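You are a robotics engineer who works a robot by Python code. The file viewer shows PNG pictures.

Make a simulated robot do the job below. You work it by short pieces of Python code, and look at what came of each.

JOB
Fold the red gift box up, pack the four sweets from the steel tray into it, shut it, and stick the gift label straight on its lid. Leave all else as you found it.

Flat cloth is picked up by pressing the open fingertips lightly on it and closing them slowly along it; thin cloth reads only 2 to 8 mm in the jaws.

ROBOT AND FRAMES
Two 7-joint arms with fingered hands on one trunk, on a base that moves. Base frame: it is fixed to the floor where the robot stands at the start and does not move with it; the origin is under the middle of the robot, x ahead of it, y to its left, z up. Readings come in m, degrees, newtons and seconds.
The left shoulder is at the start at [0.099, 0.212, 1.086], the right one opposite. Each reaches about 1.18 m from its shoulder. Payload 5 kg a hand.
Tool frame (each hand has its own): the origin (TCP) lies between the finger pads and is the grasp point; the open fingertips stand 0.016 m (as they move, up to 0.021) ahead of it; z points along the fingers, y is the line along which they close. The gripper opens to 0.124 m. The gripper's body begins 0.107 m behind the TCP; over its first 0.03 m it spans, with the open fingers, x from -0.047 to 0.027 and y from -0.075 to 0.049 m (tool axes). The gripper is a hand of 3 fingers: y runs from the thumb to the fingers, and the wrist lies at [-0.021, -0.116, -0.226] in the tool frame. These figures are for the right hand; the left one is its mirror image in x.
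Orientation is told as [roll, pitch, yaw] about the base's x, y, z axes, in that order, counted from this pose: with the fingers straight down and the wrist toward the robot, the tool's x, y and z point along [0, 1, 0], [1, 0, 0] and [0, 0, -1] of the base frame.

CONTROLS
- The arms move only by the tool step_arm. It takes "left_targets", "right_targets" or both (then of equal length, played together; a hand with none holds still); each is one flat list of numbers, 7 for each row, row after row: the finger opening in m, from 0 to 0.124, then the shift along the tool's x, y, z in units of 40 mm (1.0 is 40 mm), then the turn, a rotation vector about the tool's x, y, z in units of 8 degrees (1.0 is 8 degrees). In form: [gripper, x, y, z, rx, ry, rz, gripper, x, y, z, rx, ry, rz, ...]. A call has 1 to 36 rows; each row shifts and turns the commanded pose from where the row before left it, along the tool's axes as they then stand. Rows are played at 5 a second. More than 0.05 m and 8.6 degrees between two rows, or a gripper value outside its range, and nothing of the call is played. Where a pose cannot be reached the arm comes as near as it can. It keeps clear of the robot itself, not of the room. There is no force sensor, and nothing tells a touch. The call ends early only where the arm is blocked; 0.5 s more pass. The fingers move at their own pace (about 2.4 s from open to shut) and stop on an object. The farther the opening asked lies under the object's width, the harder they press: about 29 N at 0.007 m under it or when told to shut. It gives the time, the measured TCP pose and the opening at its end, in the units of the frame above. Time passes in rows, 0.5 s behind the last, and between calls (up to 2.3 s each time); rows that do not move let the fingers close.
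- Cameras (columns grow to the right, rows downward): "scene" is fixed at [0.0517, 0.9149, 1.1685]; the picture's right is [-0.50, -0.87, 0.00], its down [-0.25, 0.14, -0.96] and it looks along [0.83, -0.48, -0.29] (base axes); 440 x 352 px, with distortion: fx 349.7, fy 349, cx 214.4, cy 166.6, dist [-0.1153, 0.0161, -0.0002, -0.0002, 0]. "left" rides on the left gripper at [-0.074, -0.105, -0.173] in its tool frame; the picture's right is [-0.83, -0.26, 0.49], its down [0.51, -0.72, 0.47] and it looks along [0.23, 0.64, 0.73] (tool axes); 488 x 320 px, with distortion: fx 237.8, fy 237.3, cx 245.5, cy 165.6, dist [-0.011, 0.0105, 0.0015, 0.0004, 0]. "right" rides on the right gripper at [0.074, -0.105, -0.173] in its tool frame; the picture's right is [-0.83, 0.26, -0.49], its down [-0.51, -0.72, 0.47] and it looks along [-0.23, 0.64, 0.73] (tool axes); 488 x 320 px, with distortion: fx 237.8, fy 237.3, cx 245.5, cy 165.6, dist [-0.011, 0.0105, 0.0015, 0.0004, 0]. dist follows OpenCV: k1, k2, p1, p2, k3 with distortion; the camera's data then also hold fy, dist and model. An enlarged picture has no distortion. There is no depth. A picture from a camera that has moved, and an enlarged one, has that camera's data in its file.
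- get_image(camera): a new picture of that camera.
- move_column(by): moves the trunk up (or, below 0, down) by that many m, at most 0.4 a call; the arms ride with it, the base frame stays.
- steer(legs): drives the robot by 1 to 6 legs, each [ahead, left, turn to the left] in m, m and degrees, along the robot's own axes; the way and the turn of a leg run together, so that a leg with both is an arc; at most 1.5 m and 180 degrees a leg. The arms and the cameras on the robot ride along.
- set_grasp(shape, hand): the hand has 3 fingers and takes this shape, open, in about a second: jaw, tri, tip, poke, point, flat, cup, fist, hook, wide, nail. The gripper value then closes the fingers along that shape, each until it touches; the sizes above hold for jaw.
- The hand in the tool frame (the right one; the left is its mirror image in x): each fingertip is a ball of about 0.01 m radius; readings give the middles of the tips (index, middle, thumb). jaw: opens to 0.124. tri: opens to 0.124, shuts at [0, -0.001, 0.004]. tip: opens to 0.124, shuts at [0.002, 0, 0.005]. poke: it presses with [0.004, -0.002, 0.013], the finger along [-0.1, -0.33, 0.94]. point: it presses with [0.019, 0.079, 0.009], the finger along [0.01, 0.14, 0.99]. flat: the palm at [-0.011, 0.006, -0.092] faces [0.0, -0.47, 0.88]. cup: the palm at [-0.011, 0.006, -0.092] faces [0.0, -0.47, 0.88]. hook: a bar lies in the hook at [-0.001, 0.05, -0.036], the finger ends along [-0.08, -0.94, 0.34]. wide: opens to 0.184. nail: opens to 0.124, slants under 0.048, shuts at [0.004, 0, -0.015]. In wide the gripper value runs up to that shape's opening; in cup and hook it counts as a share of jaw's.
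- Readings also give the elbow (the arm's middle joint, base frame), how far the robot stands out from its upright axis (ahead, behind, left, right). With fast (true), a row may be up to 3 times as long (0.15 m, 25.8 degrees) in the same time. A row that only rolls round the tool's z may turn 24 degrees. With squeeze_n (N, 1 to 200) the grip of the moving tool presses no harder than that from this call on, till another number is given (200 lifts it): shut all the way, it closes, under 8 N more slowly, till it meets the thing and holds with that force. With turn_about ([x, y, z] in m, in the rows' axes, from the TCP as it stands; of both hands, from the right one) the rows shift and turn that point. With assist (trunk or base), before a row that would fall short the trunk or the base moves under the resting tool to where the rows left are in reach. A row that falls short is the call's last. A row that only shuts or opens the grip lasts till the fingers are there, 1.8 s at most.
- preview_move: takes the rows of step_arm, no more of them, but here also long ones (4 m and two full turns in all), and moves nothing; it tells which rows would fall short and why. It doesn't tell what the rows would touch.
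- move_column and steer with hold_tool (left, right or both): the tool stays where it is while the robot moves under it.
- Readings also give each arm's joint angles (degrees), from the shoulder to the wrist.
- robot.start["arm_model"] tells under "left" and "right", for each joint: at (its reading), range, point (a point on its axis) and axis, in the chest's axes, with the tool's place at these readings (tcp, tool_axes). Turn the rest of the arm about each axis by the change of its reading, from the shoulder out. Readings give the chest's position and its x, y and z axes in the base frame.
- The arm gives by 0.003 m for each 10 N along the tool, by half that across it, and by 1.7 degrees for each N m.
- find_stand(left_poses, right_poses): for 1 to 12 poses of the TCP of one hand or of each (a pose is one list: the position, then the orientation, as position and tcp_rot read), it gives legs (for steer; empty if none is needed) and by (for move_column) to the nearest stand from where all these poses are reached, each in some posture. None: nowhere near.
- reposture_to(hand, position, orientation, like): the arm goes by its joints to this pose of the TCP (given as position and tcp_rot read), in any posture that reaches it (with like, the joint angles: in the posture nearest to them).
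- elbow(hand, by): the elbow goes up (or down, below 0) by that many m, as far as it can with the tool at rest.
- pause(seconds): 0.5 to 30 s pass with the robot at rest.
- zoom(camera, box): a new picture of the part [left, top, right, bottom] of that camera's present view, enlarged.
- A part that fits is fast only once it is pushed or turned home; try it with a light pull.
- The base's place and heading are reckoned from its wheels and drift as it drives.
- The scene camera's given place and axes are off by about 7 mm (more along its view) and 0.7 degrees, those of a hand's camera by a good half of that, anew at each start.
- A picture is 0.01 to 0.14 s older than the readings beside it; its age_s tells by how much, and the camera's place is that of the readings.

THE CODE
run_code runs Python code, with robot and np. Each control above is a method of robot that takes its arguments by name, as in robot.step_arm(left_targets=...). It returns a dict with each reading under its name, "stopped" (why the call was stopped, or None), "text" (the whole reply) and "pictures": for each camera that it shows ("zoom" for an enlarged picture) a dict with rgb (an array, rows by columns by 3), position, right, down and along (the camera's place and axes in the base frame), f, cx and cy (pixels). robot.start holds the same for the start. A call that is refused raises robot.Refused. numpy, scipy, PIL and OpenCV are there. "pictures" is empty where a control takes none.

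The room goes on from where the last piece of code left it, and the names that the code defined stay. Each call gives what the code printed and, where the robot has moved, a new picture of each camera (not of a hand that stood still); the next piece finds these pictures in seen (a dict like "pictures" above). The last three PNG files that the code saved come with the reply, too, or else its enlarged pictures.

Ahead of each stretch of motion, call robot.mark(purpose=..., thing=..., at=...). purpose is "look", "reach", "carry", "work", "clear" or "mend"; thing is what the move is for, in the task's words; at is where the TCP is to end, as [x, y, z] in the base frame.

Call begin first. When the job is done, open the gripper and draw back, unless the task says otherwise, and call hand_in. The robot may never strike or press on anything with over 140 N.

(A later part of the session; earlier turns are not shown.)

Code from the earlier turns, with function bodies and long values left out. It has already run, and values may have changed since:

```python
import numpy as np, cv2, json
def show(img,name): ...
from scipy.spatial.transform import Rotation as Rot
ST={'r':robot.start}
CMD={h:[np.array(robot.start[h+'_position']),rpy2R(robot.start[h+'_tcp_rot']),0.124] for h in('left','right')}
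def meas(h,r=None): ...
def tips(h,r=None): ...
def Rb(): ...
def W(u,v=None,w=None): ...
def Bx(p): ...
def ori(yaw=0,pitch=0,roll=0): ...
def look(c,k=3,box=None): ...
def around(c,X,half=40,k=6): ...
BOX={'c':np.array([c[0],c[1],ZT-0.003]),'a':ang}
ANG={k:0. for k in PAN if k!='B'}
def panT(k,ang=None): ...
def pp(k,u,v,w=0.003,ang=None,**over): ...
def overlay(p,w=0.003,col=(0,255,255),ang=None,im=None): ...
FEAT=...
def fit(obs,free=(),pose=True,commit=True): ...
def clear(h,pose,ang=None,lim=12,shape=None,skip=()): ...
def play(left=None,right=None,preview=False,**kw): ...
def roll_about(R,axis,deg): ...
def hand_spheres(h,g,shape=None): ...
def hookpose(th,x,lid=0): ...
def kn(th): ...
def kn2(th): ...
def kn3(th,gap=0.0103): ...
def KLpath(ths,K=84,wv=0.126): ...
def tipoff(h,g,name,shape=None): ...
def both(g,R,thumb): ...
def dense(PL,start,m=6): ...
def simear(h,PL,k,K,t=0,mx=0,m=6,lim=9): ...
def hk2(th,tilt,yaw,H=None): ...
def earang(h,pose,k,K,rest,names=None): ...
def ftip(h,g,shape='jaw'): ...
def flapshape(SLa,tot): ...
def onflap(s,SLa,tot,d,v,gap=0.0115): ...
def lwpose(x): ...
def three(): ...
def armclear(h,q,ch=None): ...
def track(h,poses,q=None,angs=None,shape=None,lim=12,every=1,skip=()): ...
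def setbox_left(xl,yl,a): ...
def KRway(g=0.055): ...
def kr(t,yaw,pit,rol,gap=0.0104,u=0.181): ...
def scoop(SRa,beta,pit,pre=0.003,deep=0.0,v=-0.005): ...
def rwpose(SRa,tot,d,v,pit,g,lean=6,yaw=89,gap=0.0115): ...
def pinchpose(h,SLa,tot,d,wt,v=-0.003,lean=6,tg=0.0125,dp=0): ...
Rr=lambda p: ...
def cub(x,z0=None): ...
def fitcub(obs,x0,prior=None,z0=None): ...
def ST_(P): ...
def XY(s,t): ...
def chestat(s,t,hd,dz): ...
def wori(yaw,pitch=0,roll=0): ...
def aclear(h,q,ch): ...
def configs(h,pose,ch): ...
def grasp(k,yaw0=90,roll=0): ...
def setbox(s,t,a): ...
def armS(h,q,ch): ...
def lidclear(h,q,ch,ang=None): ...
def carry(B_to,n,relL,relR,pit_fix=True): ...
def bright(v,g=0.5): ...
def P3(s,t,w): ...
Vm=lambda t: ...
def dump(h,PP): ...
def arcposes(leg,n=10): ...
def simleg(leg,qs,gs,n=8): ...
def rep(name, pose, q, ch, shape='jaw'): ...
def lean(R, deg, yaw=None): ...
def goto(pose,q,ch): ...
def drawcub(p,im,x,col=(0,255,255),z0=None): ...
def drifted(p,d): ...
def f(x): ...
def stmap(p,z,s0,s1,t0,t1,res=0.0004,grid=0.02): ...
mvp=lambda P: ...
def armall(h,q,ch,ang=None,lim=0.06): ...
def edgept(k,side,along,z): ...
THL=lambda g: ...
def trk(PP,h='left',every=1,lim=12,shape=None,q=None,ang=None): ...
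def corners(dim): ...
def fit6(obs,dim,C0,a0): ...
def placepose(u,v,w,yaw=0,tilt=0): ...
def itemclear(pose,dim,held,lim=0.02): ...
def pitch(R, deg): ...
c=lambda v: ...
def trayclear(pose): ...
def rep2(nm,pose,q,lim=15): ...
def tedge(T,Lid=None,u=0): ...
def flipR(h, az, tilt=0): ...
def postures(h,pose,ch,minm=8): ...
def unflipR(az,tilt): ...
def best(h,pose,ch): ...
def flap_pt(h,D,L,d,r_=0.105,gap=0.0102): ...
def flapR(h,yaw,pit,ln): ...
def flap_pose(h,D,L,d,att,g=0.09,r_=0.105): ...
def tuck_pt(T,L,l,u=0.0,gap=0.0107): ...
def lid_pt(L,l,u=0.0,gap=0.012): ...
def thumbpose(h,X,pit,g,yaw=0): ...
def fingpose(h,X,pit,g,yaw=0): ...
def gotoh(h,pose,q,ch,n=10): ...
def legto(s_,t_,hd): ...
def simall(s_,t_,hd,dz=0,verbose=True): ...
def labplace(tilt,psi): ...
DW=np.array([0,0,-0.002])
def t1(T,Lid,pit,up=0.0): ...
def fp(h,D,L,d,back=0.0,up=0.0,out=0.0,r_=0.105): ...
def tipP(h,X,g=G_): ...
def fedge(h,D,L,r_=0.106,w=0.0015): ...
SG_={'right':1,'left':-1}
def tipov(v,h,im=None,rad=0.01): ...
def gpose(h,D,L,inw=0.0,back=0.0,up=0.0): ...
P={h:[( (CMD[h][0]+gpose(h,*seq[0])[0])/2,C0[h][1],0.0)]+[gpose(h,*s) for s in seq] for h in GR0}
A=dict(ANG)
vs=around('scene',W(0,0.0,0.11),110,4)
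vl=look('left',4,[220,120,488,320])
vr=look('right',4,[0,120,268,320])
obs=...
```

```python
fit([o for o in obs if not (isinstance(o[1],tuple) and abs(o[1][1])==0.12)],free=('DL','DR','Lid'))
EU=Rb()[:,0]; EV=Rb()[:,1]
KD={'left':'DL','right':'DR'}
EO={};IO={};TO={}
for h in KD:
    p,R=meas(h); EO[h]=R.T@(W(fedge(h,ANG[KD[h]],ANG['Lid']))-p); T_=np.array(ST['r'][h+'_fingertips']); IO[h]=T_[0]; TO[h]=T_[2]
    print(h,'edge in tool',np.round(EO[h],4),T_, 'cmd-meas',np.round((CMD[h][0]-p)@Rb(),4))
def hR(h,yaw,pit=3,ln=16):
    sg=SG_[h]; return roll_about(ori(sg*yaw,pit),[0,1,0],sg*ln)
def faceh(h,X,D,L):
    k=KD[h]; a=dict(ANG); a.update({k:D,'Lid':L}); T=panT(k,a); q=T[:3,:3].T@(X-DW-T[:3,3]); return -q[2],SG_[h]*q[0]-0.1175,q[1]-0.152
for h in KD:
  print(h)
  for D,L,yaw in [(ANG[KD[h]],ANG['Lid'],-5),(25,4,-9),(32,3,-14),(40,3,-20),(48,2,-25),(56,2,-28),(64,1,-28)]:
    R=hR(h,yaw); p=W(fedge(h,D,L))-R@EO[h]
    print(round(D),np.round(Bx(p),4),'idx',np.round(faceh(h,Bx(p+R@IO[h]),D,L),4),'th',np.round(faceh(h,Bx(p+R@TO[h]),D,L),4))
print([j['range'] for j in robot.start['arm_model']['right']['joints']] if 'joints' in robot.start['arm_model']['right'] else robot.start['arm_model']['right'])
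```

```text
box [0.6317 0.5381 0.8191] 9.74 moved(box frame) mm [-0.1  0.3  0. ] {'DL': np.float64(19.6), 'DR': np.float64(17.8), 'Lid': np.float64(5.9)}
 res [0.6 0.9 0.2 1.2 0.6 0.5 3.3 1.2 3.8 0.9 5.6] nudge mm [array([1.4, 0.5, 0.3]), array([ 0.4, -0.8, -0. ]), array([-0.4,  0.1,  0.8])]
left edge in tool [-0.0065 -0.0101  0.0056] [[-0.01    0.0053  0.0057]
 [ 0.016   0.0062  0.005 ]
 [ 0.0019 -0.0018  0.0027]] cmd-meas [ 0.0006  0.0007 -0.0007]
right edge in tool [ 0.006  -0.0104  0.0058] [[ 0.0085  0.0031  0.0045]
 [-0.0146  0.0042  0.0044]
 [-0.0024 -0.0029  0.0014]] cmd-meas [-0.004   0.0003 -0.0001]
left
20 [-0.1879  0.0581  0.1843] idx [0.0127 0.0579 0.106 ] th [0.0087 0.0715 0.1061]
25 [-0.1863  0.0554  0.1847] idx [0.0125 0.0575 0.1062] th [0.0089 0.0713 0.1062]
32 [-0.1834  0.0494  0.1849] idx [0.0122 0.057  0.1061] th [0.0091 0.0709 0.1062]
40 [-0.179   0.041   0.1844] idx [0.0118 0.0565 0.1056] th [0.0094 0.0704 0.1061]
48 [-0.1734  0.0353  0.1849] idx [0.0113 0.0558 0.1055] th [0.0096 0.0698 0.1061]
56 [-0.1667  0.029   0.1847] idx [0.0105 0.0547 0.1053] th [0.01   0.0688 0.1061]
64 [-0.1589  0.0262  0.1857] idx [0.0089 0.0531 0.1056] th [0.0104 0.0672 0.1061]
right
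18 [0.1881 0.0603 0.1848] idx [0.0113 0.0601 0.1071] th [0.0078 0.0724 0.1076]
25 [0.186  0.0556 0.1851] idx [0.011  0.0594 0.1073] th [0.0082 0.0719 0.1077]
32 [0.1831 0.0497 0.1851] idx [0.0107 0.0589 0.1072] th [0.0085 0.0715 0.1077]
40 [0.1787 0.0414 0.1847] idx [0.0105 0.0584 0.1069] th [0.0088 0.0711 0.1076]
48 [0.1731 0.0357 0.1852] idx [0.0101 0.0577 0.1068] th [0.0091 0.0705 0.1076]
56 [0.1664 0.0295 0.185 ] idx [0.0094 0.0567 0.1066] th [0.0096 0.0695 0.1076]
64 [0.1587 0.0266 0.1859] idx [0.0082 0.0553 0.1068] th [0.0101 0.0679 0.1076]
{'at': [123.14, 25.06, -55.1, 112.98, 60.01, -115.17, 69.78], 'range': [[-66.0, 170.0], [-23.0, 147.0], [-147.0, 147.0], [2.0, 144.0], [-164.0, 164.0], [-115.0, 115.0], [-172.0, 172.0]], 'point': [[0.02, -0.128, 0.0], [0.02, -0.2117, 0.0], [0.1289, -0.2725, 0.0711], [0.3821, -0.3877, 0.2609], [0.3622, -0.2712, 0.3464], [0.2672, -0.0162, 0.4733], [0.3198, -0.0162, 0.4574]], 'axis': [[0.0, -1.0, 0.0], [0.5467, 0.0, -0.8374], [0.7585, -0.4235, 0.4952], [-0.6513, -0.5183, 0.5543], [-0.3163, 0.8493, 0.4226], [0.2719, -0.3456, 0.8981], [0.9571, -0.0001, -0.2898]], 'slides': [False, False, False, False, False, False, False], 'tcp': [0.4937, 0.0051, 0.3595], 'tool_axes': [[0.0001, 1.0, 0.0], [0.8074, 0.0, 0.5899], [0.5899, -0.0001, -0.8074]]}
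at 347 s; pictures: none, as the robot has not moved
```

```python
def epose(h,D,L,yaw,inw=0.001):
    R=hR(h,yaw); p=W(fedge(h,D,L)+[-SG_[h]*inw,0,0])-R@EO[h]
    return (p,R,0.0)
def ipose(h,D,L,yaw,d,r_=0.1065,gap=0.0098,pit=3,ln=16):
    R=hR(h,yaw,pit,ln); p=W(flap_pt(h,D,L,d,r_,gap)+DW)-R@IO[h]
    return (p,R,0.0)
s1=[(22,5,-8),(27,4,-13),(33,3,-19),(39,3,-24),(45,2,-28),(52,2,-31),(59,2,-32)]
P={h:[epose(h,*s) for s in s1] for h in KD}
for h in KD:
    print(h)
    for s,p_ in zip(s1,P[h]):
        print(s,np.round(Bx(p_[0]),4),np.round(faceh(h,Bx(p_[0]+p_[1]@IO[h]),*s[:2]),4),clear(h,p_,{KD[h]:s[0],'Lid':s[1]},skip=(KD[h],),lim=20))
    s2=[(66,1,-32,0.056),(74,1,-32,0.0545),(82,1,-30,0.053),(90,1,-27,0.051),(96,1,-24,0.050),(96,20,-20,0.05),(96,40,-15,0.05),(96,55,-10,0.05)]
    Q=[ipose(h,*s) for s in s2]
    for s,p_ in zip(s2,Q):
        print(s,np.round(Bx(p_[0]),4),np.round(faceh(h,Bx(p_[0]+p_[1]@TO[h]),*s[:2]),4),clear(h,p_,{KD[h]:s[0],'Lid':s[1]},lim=20))
    trk(P[h]+Q,h,2,lim=-99)
play(P['left'],P['right'],preview=True)
```

```text
left
(22, 5, -8) [-0.1865  0.0568  0.1844] [0.0123 0.0571 0.106 ] {}
(27, 4, -13) [-0.1849  0.0527  0.1845] [0.0122 0.0571 0.1059] {}
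(33, 3, -19) [-0.1825  0.0477  0.1846] [0.0121 0.0571 0.1057] {}
(39, 3, -24) [-0.1791  0.0412  0.1843] [0.0119 0.0569 0.1053] {}
(45, 2, -28) [-0.1751  0.0372  0.1848] [0.0115 0.0564 0.1053] {}
(52, 2, -31) [-0.1696  0.0312  0.1847] [0.0108 0.0556 0.1051] {}
(59, 2, -32) [-0.1632  0.0264  0.1846] [0.0098 0.0543 0.105 ] {}
(66, 1, -32, 0.056) [-0.1588  0.0223  0.1868] [0.0109 0.0701 0.1073] {'DL': (-3, 'thtip')}
(74, 1, -32, 0.0545) [-0.1516  0.0194  0.1868] [0.0128 0.0683 0.1073] {'DL': (-2, 'thtip')}
(82, 1, -30, 0.053) [-0.1447  0.0177  0.1867] [0.0152 0.0661 0.1071] {'DL': (0, 'thtip')}
(90, 1, -27, 0.051) [-0.1379  0.0178  0.1866] [0.0176 0.0629 0.107 ] {'DL': (2, 'thtip')}
(96, 1, -24, 0.05) [-0.1331  0.0181  0.1864] [0.0193 0.0605 0.1068] {'DL': (3, 'idxtip')}
(96, 20, -20, 0.05) [-0.1337 -0.0134  0.1639] [0.0199 0.0593 0.1101] {'Lid': (19, 'idx1'), 'DL': (3, 'idxtip'), 'T': (19, 'th1')}
(96, 40, -15, 0.05) [-0.1344 -0.0365  0.1303] [0.0205 0.0568 0.1127] {'Lid': (15, 'idx2'), 'DL': (2, 'idxtip'), 'T': (14, 'th1')}
(96, 55, -10, 0.05) [-0.135  -0.0453  0.1008] [0.0211 0.0546 0.1137] {'FL': (10, 'thtip'), 'Lid': (12, 'idx2'), 'DL': (2, 'idxtip'), 'T': (17, 'th2'), 'SL': (9, 'thtip'), 'PL': (7, 'thtip'), 'IL': (10, 'idxtip')}
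0 [-0.014  0.457  0.184] 0.0  [ 80  40 -34  85  52 -74  32] 40 arm {} {}
2 [-0.011  0.447  0.185] 0.0  [ 80  39 -35  88  46 -80  45] 34 arm {} {}
4 [-0.005  0.436  0.185] 0.0  [ 81  38 -36  90  41 -86  55] 28 arm {} {}
6 [0.006 0.424 0.185] 0.0  [ 81  38 -37  92  39 -90  60] 25 arm {} {}
8 [0.017 0.416 0.187] 0.0  [ 80  38 -37  94  39 -91  61] 23 arm {} {}
10 [0.031 0.413 0.187] 0.0  [ 80  38 -37  95  40 -88  58] 26 arm {} {}
12 [0.032 0.382 0.164] 0.0  [ 75  42 -36 101  43 -84  54] 31 arm {} {}
14 [0.028 0.35  0.101] 0.0  [ 66  46 -35 104  46 -72  46] 40 arm {} {}
right
(22, 5, -8) [0.1861 0.0571 0.1847] [0.0108 0.0589 0.1072] {}
(27, 4, -13) [0.1846 0.053  0.1848] [0.0107 0.0589 0.1071] {}
(33, 3, -19) [0.1821 0.048  0.1849] [0.0106 0.0588 0.1069] {}
(39, 3, -24) [0.1789 0.0416 0.1846] [0.0104 0.0586 0.1066] {}
(45, 2, -28) [0.1749 0.0376 0.1851] [0.0101 0.0582 0.1066] {}
(52, 2, -31) [0.1693 0.0317 0.1849] [0.0096 0.0574 0.1064] {}
(59, 2, -32) [0.163  0.0269 0.1849] [0.0087 0.0563 0.1063] {}
(66, 1, -32, 0.056) [0.1584 0.025  0.1858] [0.0113 0.0687 0.1075] {'DR': (-4, 'thtip')}
(74, 1, -32, 0.0545) [0.1513 0.0221 0.1858] [0.013  0.0669 0.1075] {'DR': (-3, 'thtip')}
(82, 1, -30, 0.053) [0.1442 0.0205 0.1857] [0.0151 0.0646 0.1074] {'DR': (-1, 'thtip')}
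(90, 1, -27, 0.051) [0.1373 0.0205 0.1856] [0.0172 0.0614 0.1072] {'DR': (1, 'thtip')}
(96, 1, -24, 0.05) [0.1324 0.0207 0.1855] [0.0187 0.0592 0.1071] {'DR': (2, 'idxtip')}
(96, 20, -20, 0.05) [ 0.1328 -0.0108  0.1631] [0.0193 0.0579 0.11  ] {'Lid': (17, 'idx2'), 'DR': (1, 'idxtip'), 'T': (17, 'th1')}
(96, 40, -15, 0.05) [ 0.1333 -0.034   0.1295] [0.0198 0.0557 0.1122] {'Lid': (13, 'idx2'), 'DR': (1, 'idxtip'), 'T': (12, 'th1')}
(96, 55, -10, 0.05) [ 0.1337 -0.0429  0.1001] [0.0203 0.0536 0.1129] {'FR': (9, 'thtip'), 'Lid': (10, 'idx2'), 'DR': (1, 'idxtip'), 'T': (16, 'th1'), 'SR': (8, 'thtip'), 'PR': (6, 'thtip'), 'IR': (8, 'idxtip')}
0 [0.357 0.423 0.185] 0.0  [ 90  33 -57  96  40 -80  69] 34 arm {} {}
2 [0.352 0.414 0.185] 0.0  [ 91  31 -57  96  37 -89  80] 25 arm {} {}
4 [0.344 0.405 0.185] 0.0  [ 91  28 -57  96  36 -97  88] 18 arm {} {}
6 [0.331 0.395 0.185] 0.0  [  91   26  -58   96   35 -100   92] 14 arm {} {}
8 [0.319 0.391 0.186] 0.0  [  91   25  -58   96   35 -101   93] 13 arm {} {}
10 [0.305 0.391 0.186] 0.0  [ 91  26 -58  97  35 -98  90] 16 arm {} {}
12 [0.297 0.36  0.163] 0.0  [ 88  28 -60 103  34 -94  87] 20 arm {} {}
14 [0.295 0.328 0.1  ] 0.0  [ 83  33 -62 108  31 -84  83] 30 arm {} {}
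7 rows; every row is in reach
left fingertips at the last pose, as now bent (base frame): [[0.471, 0.547, 1.001], [0.453, 0.531, 0.995], [0.468, 0.533, 1.002]]
right fingertips at the last pose, as now bent (base frame): [[0.781, 0.597, 1.001], [0.802, 0.59, 0.995], [0.788, 0.588, 1.003]]
at 349 s; pictures: scene
```

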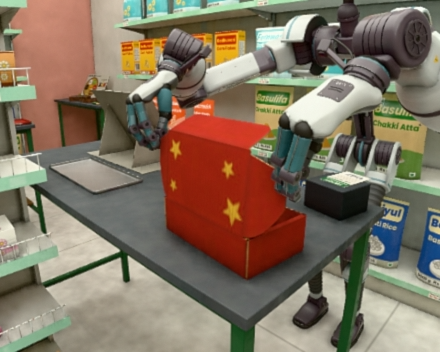

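```python
s1=[(23,5,-9),(28,4,-14),(33,3,-19),(39,2,-24),(45,1,-28),(52,1,-31),(59,1,-32)]
INW={'left':np.linspace(0.0015,0.001,7),'right':np.linspace(0.004,0.002,7)}
P={h:[epose(h,*s,inw=i_) for s,i_ in zip(s1,INW[h])] for h in KD}
robot.mark(purpose='work',thing='fold the dust flaps of the gift box lid',at=[float(x) for x in P['right'][-1][0]])
r=play(P['left'],P['right'])
A=dict(ANG); A.update(DL=59,DR=59,Lid=1)
for h in ['left','right']:
    print(h,np.round(Bx(meas(h)[0]),4),np.round(Bx(tips(h)),4), 'edge',np.round(fedge(h,59,1),4))
vl=look('left',4,[220,120,488,320]); vr=look('right',4,[0,120,268,320])
show(overlay(vl,ang=A),'l.png'); show(overlay(vr,ang=A),'r.png')
vs=around('scene',W(0,0.0,0.11),110,4); show(overlay(vs,ang=A),'s.png')
```

```text
t=350.9 stopped: None
  left [0.4656 0.5379 1.0054] rot [-13.6, 5.4, 131.6] w 0.0 err mm [-0.5 -0.5  0.7] deg 0.2 elbow [0.373, 0.0301, 1.0489] q [80.9, 38.0, -37.0, 92.2, 39.1, -89.9, 60.3]
  right [0.7859 0.5932 1.0043] rot [13.6, 5.4, 67.9] w 0.0 err mm [-0.6 -0.6 -0.6] deg 0.2 elbow [1.2126, 0.3302, 1.0821] q [91.8, 26.7, -58.1, 96.0, 35.3, -100.4, 92.2]
left [-0.1638  0.0279  0.1863] [[-0.157   0.0379  0.1826]
 [-0.1788  0.0248  0.1771]
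 [-0.1628  0.0245  0.1844]] edge [-0.1523  0.0233  0.1826]
right [0.1613 0.0282 0.1852] [[0.1549 0.036  0.1828]
 [0.1741 0.0245 0.176 ]
 [0.1609 0.0243 0.1841]] edge [0.1523 0.0233 0.1826]
at 354 s; pictures: scene, right, left, l.png, r.png, s.png
```

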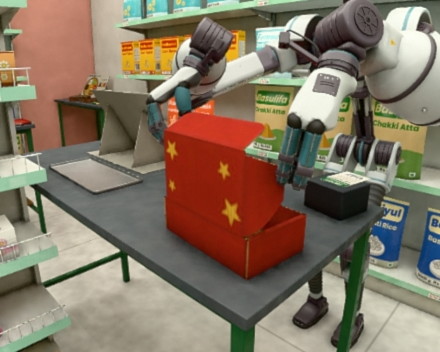

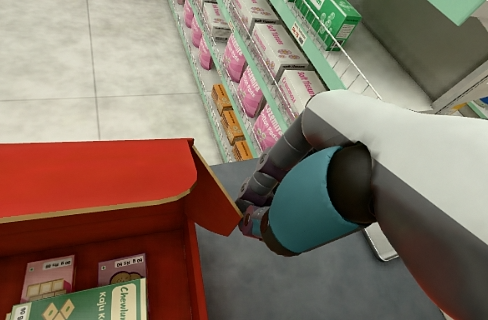

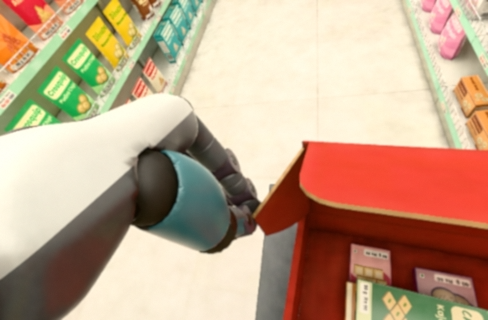

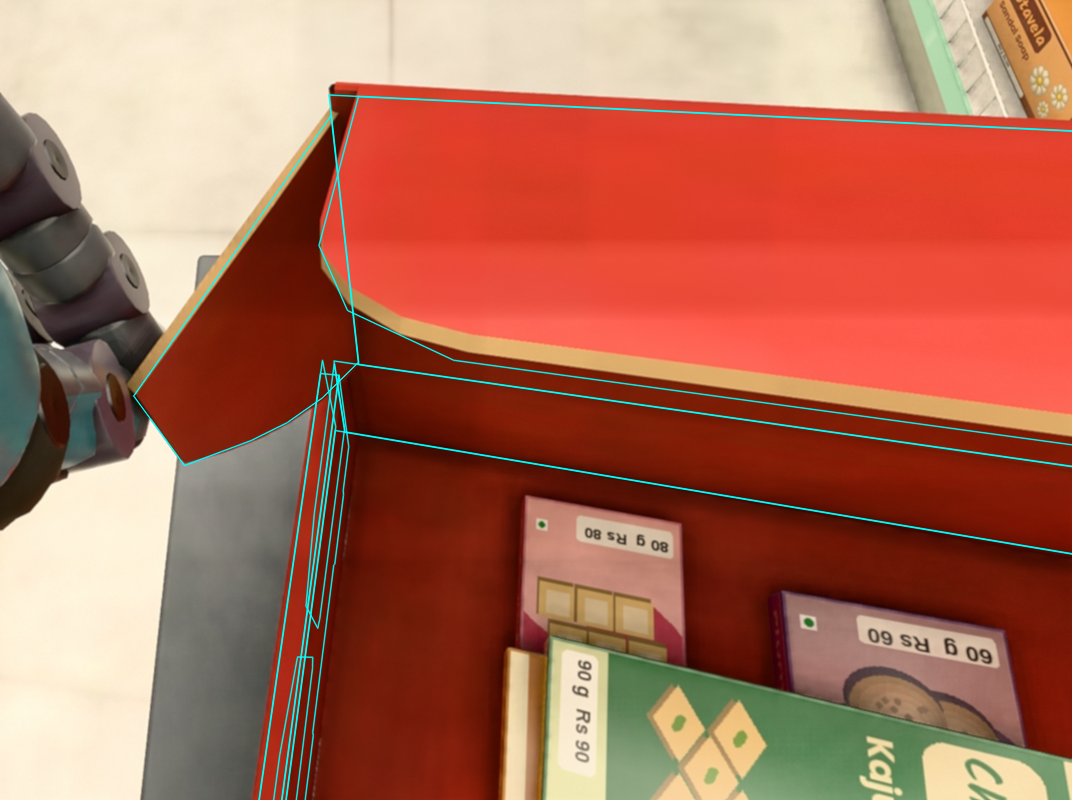

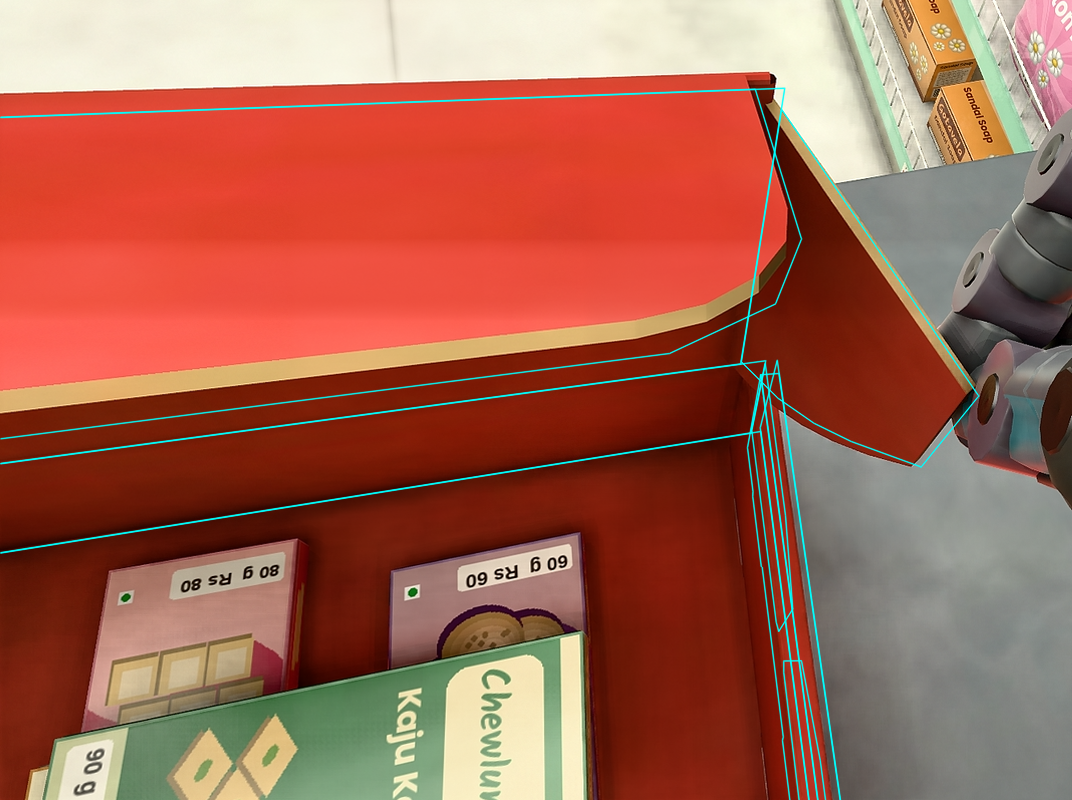

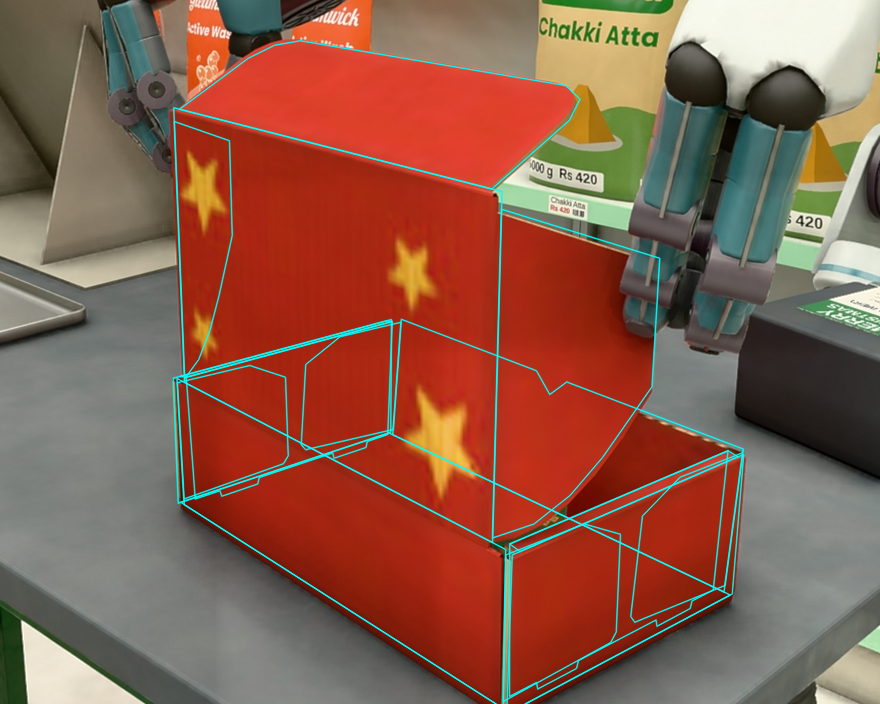

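```python
ANG.update(DL=59,DR=59,Lid=1)
for h in KD:
    T_=np.array(ST['r'][h+'_fingertips']); IO[h]=T_[0]; TO[h]=T_[2]
    print(h,T_,np.round(faceh(h,Bx(tips(h)[0]),59,1),4))
s2=[(66,1,-32,0.055),(73,1,-32,0.054),(80,1,-31,0.053),(87,1,-29,0.0515),(93,1,-27,0.0505),(98,1.5,-25,0.050)]
P={h:[ipose(h,*s,r_=0.106) for s in s2] for h in KD}
for h in KD: print([np.round(Bx(p[0])*1000,1).tolist() for p in P[h]])
r=play(P['left'],P['right'])
A=dict(ANG); A.update(DL=98,DR=98,Lid=1.5)
for h in ['left','right']:
    print(h,np.round(Bx(meas(h)[0]),4),np.round(Bx(tips(h)),4))
vl=look('left',4,[220,120,488,320]); vr=look('right',4,[0,120,268,320])
show(overlay(vl,ang=A),'l.png'); show(overlay(vr,ang=A),'r.png')
vs=around('scene',W(0,0.0,0.11),110,4); show(overlay(vs,ang=A),'s.png')
```

```text
left [[-0.01    0.0053  0.0057]
 [ 0.016   0.0062  0.005 ]
 [ 0.0014 -0.0032  0.0019]] [0.0101 0.0549 0.106 ]
right [[ 0.0088  0.0035  0.0042]
 [-0.0145  0.0045  0.0055]
 [-0.002  -0.0034  0.001 ]] [0.0073 0.0555 0.1062]
[[-158.4, 23.2, 186.3], [-152.3, 20.4, 186.3], [-146.3, 18.4, 186.3], [-140.3, 17.8, 186.2], [-135.3, 17.7, 186.1], [-131.1, 16.8, 185.5]]
[[158.0, 25.4, 184.9], [151.9, 22.6, 185.0], [145.8, 20.6, 184.9], [139.8, 20.0, 184.8], [134.7, 19.9, 184.8], [130.5, 19.0, 184.3]]
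t=357.3 stopped: None
  left [0.4997 0.533  1.0065] rot [-14.6, 3.9, 124.6] w 0.0 err mm [0.1 0.5 1.8] deg 0.2 elbow [0.3766, 0.023, 1.0366] q [79.3, 38.0, -36.8, 95.7, 40.8, -87.5, 57.1]
  right [0.7578 0.5784 1.0024] rot [14.7, 3.8, 75.1] w 0.0 err mm [ 0.7 -0.5 -1. ] deg 0.3 elbow [1.2043, 0.3315, 1.0775] q [91.2, 25.7, -58.8, 97.3, 34.7, -96.6, 88.5]
left [-0.131   0.0173  0.1874] [[-0.1245  0.0262  0.1845]
 [-0.1448  0.0162  0.1778]
 [-0.1307  0.0143  0.1839]]
right [0.1311 0.0184 0.1833] [[0.1243 0.0254 0.1804]
 [0.1442 0.0166 0.174 ]
 [0.131  0.0139 0.1816]]
at 360 s; pictures: scene, right, left, l.png, r.png, s.png
```

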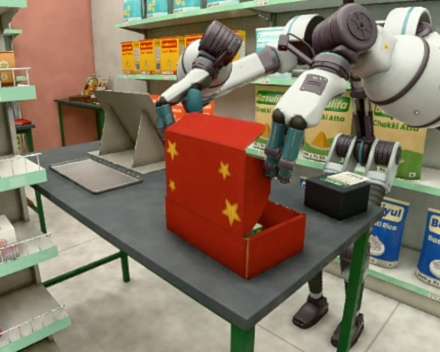

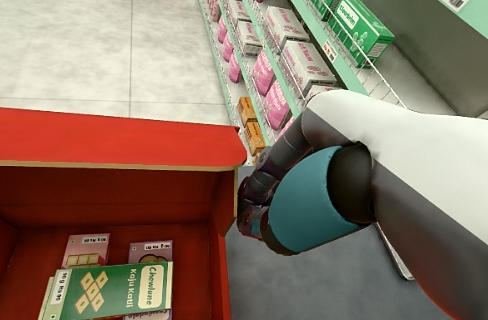

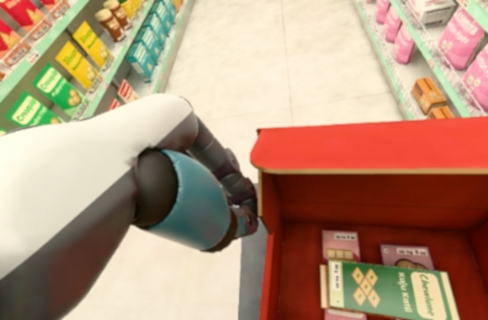

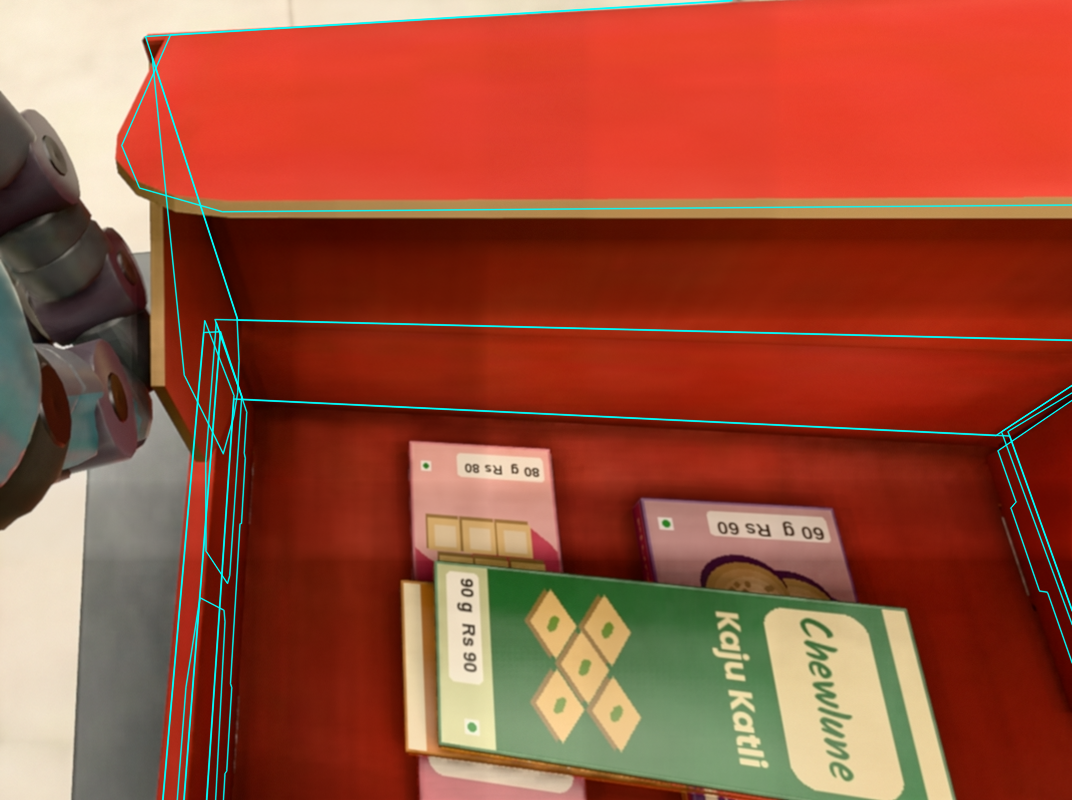

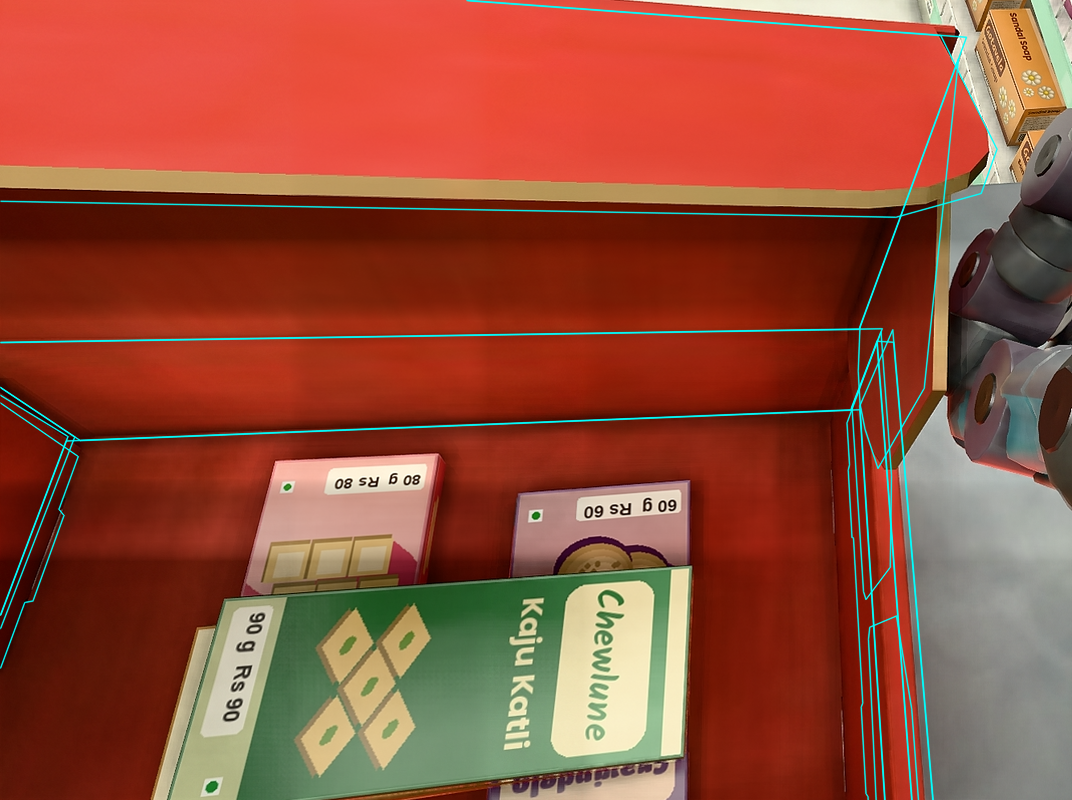

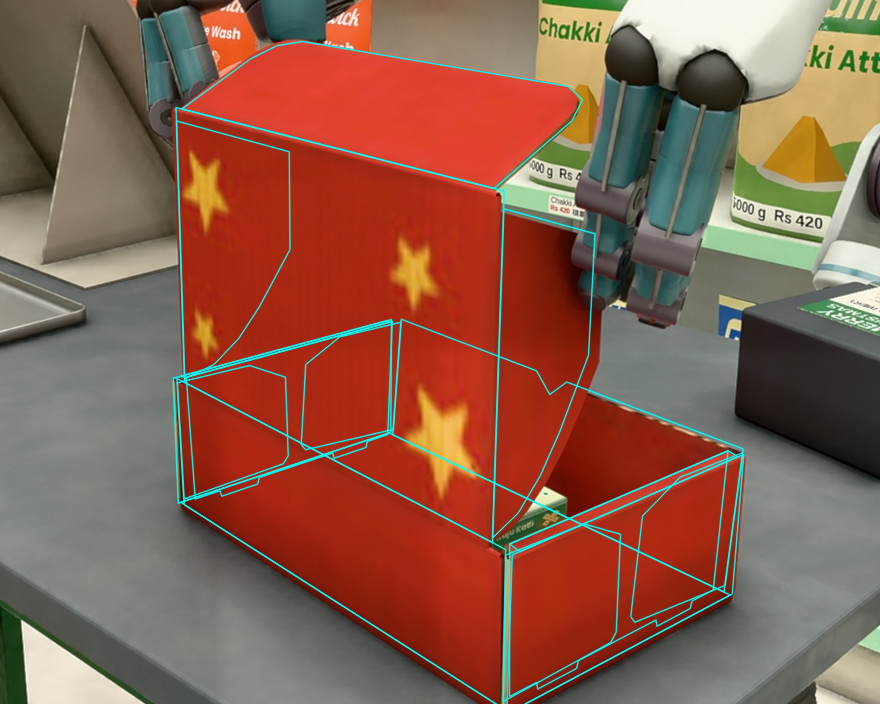

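```python
HG=pp('Lid',0,0.152,0.0015)+DW; print('hinge',HG)
def rotH(X,dL):
    return HG+Rot.from_rotvec([np.radians(dL),0,0]).apply(X-HG)
X0={}
for h in KD:
    T_=np.array(ST['r'][h+'_fingertips']); IO[h]=T_[0]; TO[h]=T_[2]
    X0[h]=Bx(CMD[h][0]+CMD[h][1]@IO[h]); print(h,X0[h],Bx(tips(h)[0]))
Ls=[3,7,12,18,24,30,36,42,47,51,53]
P={}
for h in KD:
    P[h]=[]
    for L in Ls:
        f=(L-2)/51; R=hR(h,-25+14*f)
        X=rotH(X0[h],L-2)+[-SG_[h]*0.002*min(1,(L-2)/5)*(1 if L<45 else 0.5),0,0]
        P[h].append((W(X)-R@IO[h],R,0.0))
    for L,p_ in list(zip(Ls,P[h]))[::2]: print(h,L,np.round(Bx(p_[0]+p_[1]@IO[h]),4),clear(h,p_,{'DL':97,'DR':97,'Lid':L},lim=12))
    trk(P[h],h,5,lim=-99)
play(P['left'],P['right'],preview=True)
```

```text
hinge [0.     0.0795 0.0765]
left [-0.1247  0.0258  0.1827] [-0.1245  0.0262  0.1845]
right [0.1238 0.0261 0.1814] [0.1243 0.0254 0.1804]
left 3 [-0.1243  0.0239  0.1817] {'DL': (1, 'idxtip')}
left 12 [-0.1227  0.0081  0.1717] {'DL': (0, 'idxtip')}
left 24 [-0.1227 -0.0101  0.1548] {'DL': (0, 'idxtip')}
left 36 [-0.1227 -0.0245  0.1345] {'Lid': (12, 'idx2'), 'DL': (-1, 'idxtip'), 'T': (11, 'th1')}
left 47 [-0.1237 -0.0336  0.1136] {'Lid': (11, 'idx2'), 'DL': (0, 'idxtip')}
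left 53 [-0.1237 -0.0369  0.1015] {'Lid': (10, 'idx2'), 'DL': (0, 'idxtip'), 'SL': (11, 'thtip'), 'PL': (10, 'thtip'), 'IL': (12, 'thtip')}
0 [0.037 0.41  0.185] 0.0  [ 79  38 -37  96  41 -87  57] 27 arm {} {}
5 [0.034 0.369 0.148] 0.0  [ 72  43 -35 103  43 -81  53] 34 arm {} {}
10 [0.031 0.351 0.104] 0.0  [ 67  46 -35 104  45 -73  48] 39 arm {} {}
right 3 [0.1234 0.0243 0.1804] {'DR': (0, 'idxtip')}
right 12 [0.1218 0.0087 0.1705] {'DR': (-1, 'idxtip')}
right 24 [ 0.1218 -0.0093  0.1537] {'DR': (-2, 'idxtip')}
right 36 [ 0.1218 -0.0235  0.1336] {'Lid': (10, 'idx2'), 'DR': (-2, 'idxtip'), 'T': (9, 'th1')}
right 47 [ 0.1228 -0.0325  0.1129] {'Lid': (9, 'idx2'), 'DR': (-1, 'idxtip'), 'T': (11, 'th1')}
right 53 [ 0.1228 -0.0356  0.101 ] {'FR': (12, 'thtip'), 'Lid': (8, 'idx2'), 'DR': (-1, 'idxtip'), 'SR': (11, 'thtip'), 'PR': (9, 'thtip'), 'IR': (11, 'thtip')}
0 [0.297 0.388 0.183] 0.0  [ 91  26 -59  98  35 -97  89] 18 arm {} {}
5 [0.293 0.348 0.147] 0.0  [ 87  30 -60 105  33 -92  87] 22 arm {} {}
10 [0.293 0.33  0.103] 0.0  [ 83  32 -62 108  31 -85  84] 29 arm {} {}
11 rows; every row is in reach
left fingertips at the last pose, as now bent (base frame): [[0.517, 0.482, 0.921], [0.495, 0.472, 0.914], [0.51, 0.47, 0.921]]
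right fingertips at the last pose, as now bent (base frame): [[0.758, 0.524, 0.921], [0.782, 0.523, 0.913], [0.768, 0.515, 0.92]]
at 362 s; pictures: scene
```

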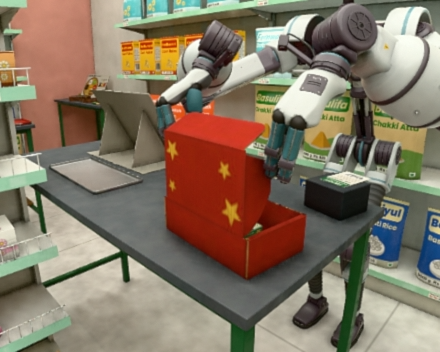

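```python
robot.mark(purpose='work',thing='lower the lid of the gift box with its dust flaps inside',at=[float(x) for x in P['right'][-1][0]])
PP_=P
r=play(PP_['left'][:5],PP_['right'][:5])
A=dict(ANG); A.update(DL=97,DR=97,Lid=24)
for h in ['left','right']:
    print(h,np.round(Bx(meas(h)[0]),4),np.round(Bx(tips(h)),4))
vl=look('left',4,[220,120,488,320]); vr=look('right',4,[0,120,268,320])
show(overlay(vl,ang=A),'l.png'); show(overlay(vr,ang=A),'r.png')
vs=around('scene',W(0,0.0,0.11),110,4); show(overlay(vs,ang=A),'s.png')
```

```text
t=363.7 stopped: None
  left [0.5067 0.4975 0.9785] rot [-14.9, 1.9, 118.8] w 0.0 err mm [ 0.  -0.4  2. ] deg 0.4 elbow [0.3615, -0.0231, 1.0158] q [73.7, 41.9, -35.4, 101.8, 42.7, -82.9, 53.9]
  right [0.762  0.5426 0.9757] rot [15.0, 2.2, 80.9] w 0.0 err mm [ 0.3 -1.8  0.2] deg 0.3 elbow [1.2331, 0.3252, 1.0598] q [88.4, 28.9, -60.6, 103.9, 33.9, -93.4, 87.7]
left [-0.1301 -0.0189  0.1594] [[-0.1227 -0.0103  0.1577]
 [-0.1452 -0.0188  0.1496]
 [-0.1295 -0.022   0.1576]]
right [ 0.1291 -0.0176  0.1566] [[ 0.1217 -0.0101  0.1534]
 [ 0.1433 -0.0175  0.1474]
 [ 0.1274 -0.0217  0.1528]]
at 366 s; pictures: scene, right, left, l.png, r.png, s.png
```

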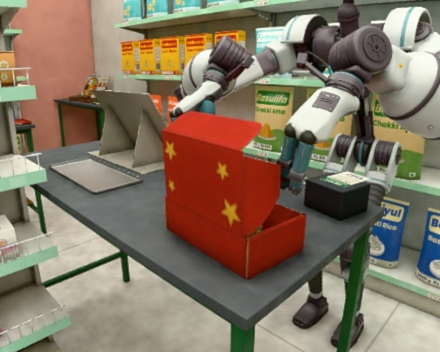

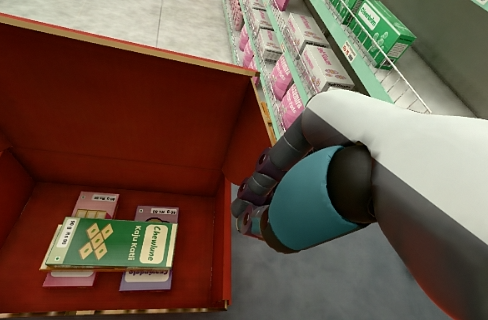

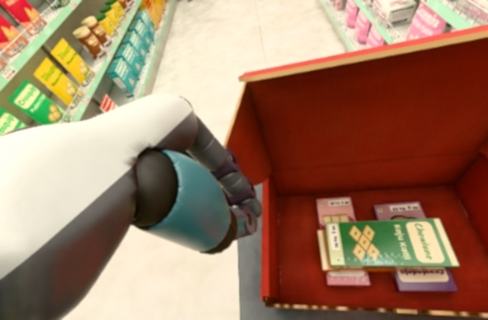

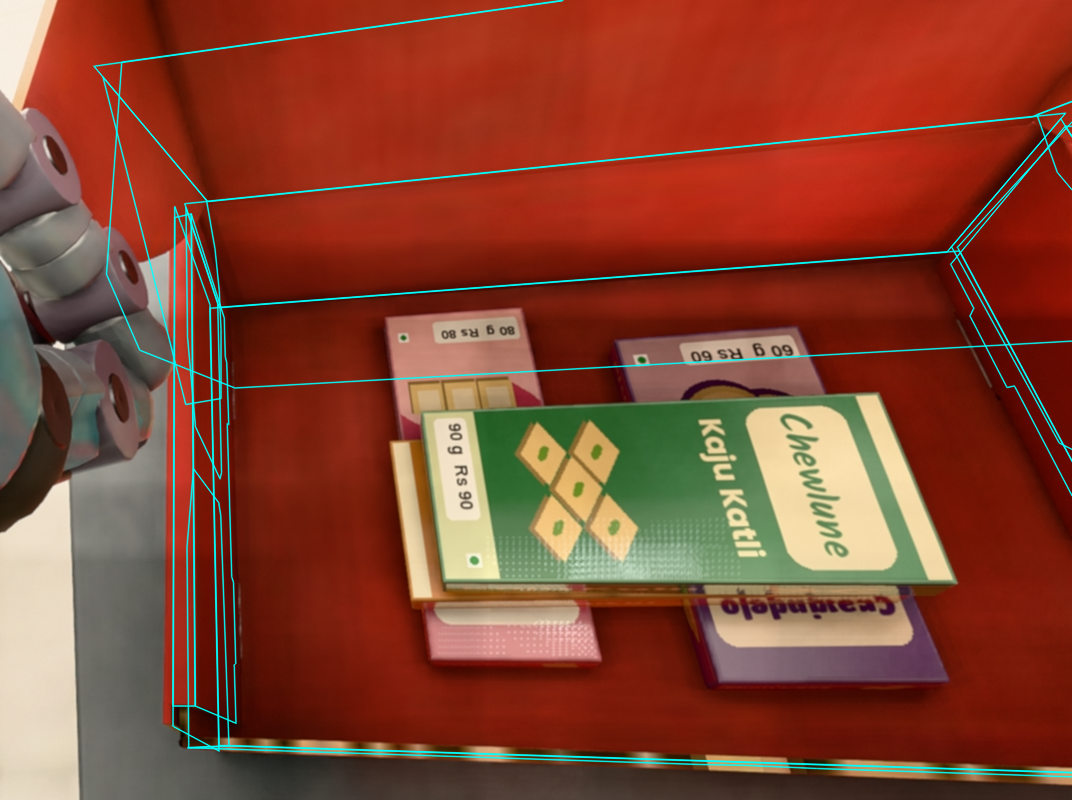

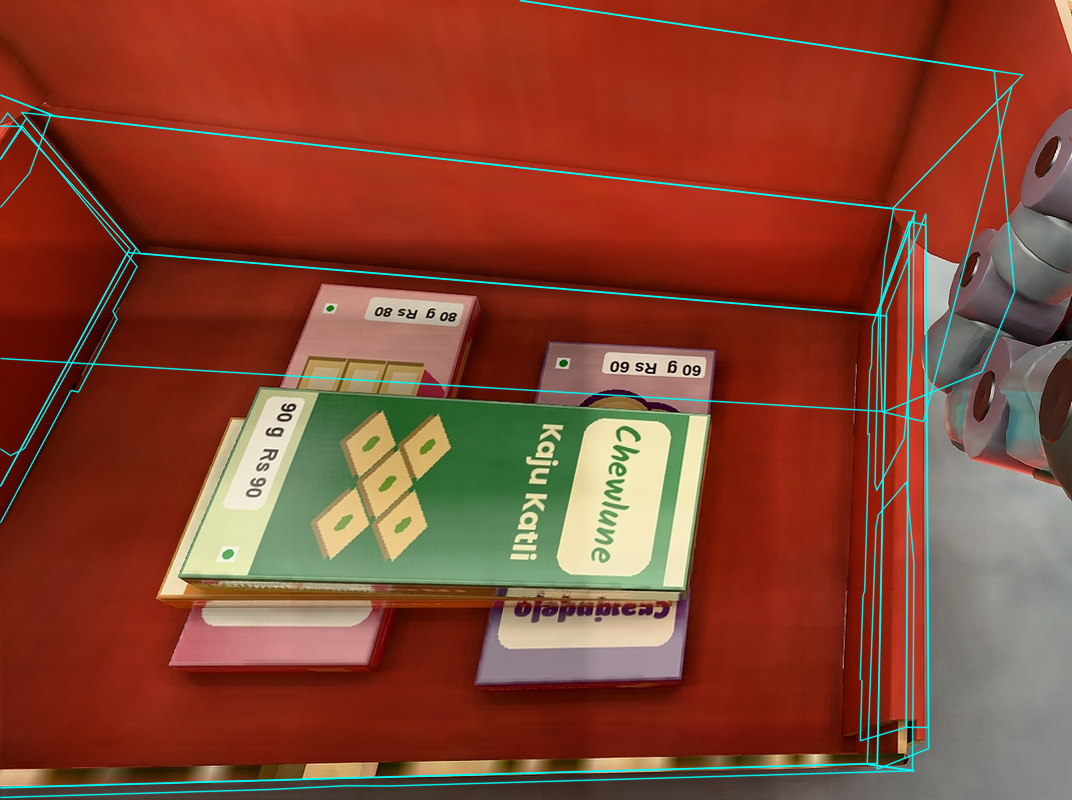

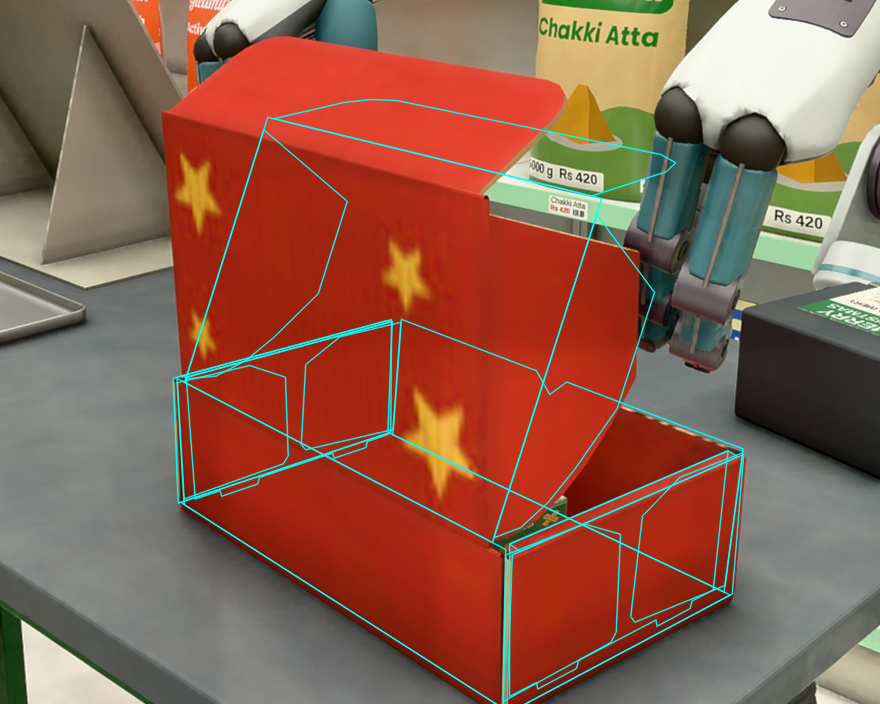

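```python
ANG.update(DL=62,DR=62,Lid=-2)
vl=look('left',3); vr=look('right',3)
show(overlay(vl),'l.png'); show(overlay(vr),'r.png')
a=around('scene',W(-0.122,0.06,0.082),25,6); b=around('left',W(-0.12,0.06,0.08),25,6); c=around('right',W(0.12,0.06,0.08),25,6)
print(a['rgb'].shape,b['rgb'].shape)
ims=[cv2.resize(x,(600,int(600*x.shape[0]/x.shape[1])),interpolation=cv2.INTER_CUBIC) for x in (a['rgb'],b['rgb'],c['rgb'])]
Hh=max(i.shape[0] for i in ims); show(np.hstack([np.pad(i,((0,Hh-i.shape[0]),(0,0),(0,0))) for i in ims]),'s.png')
```

```text
(240, 300, 3) (198, 300, 3)
at 373 s; pictures: l.png, r.png, s.png
```

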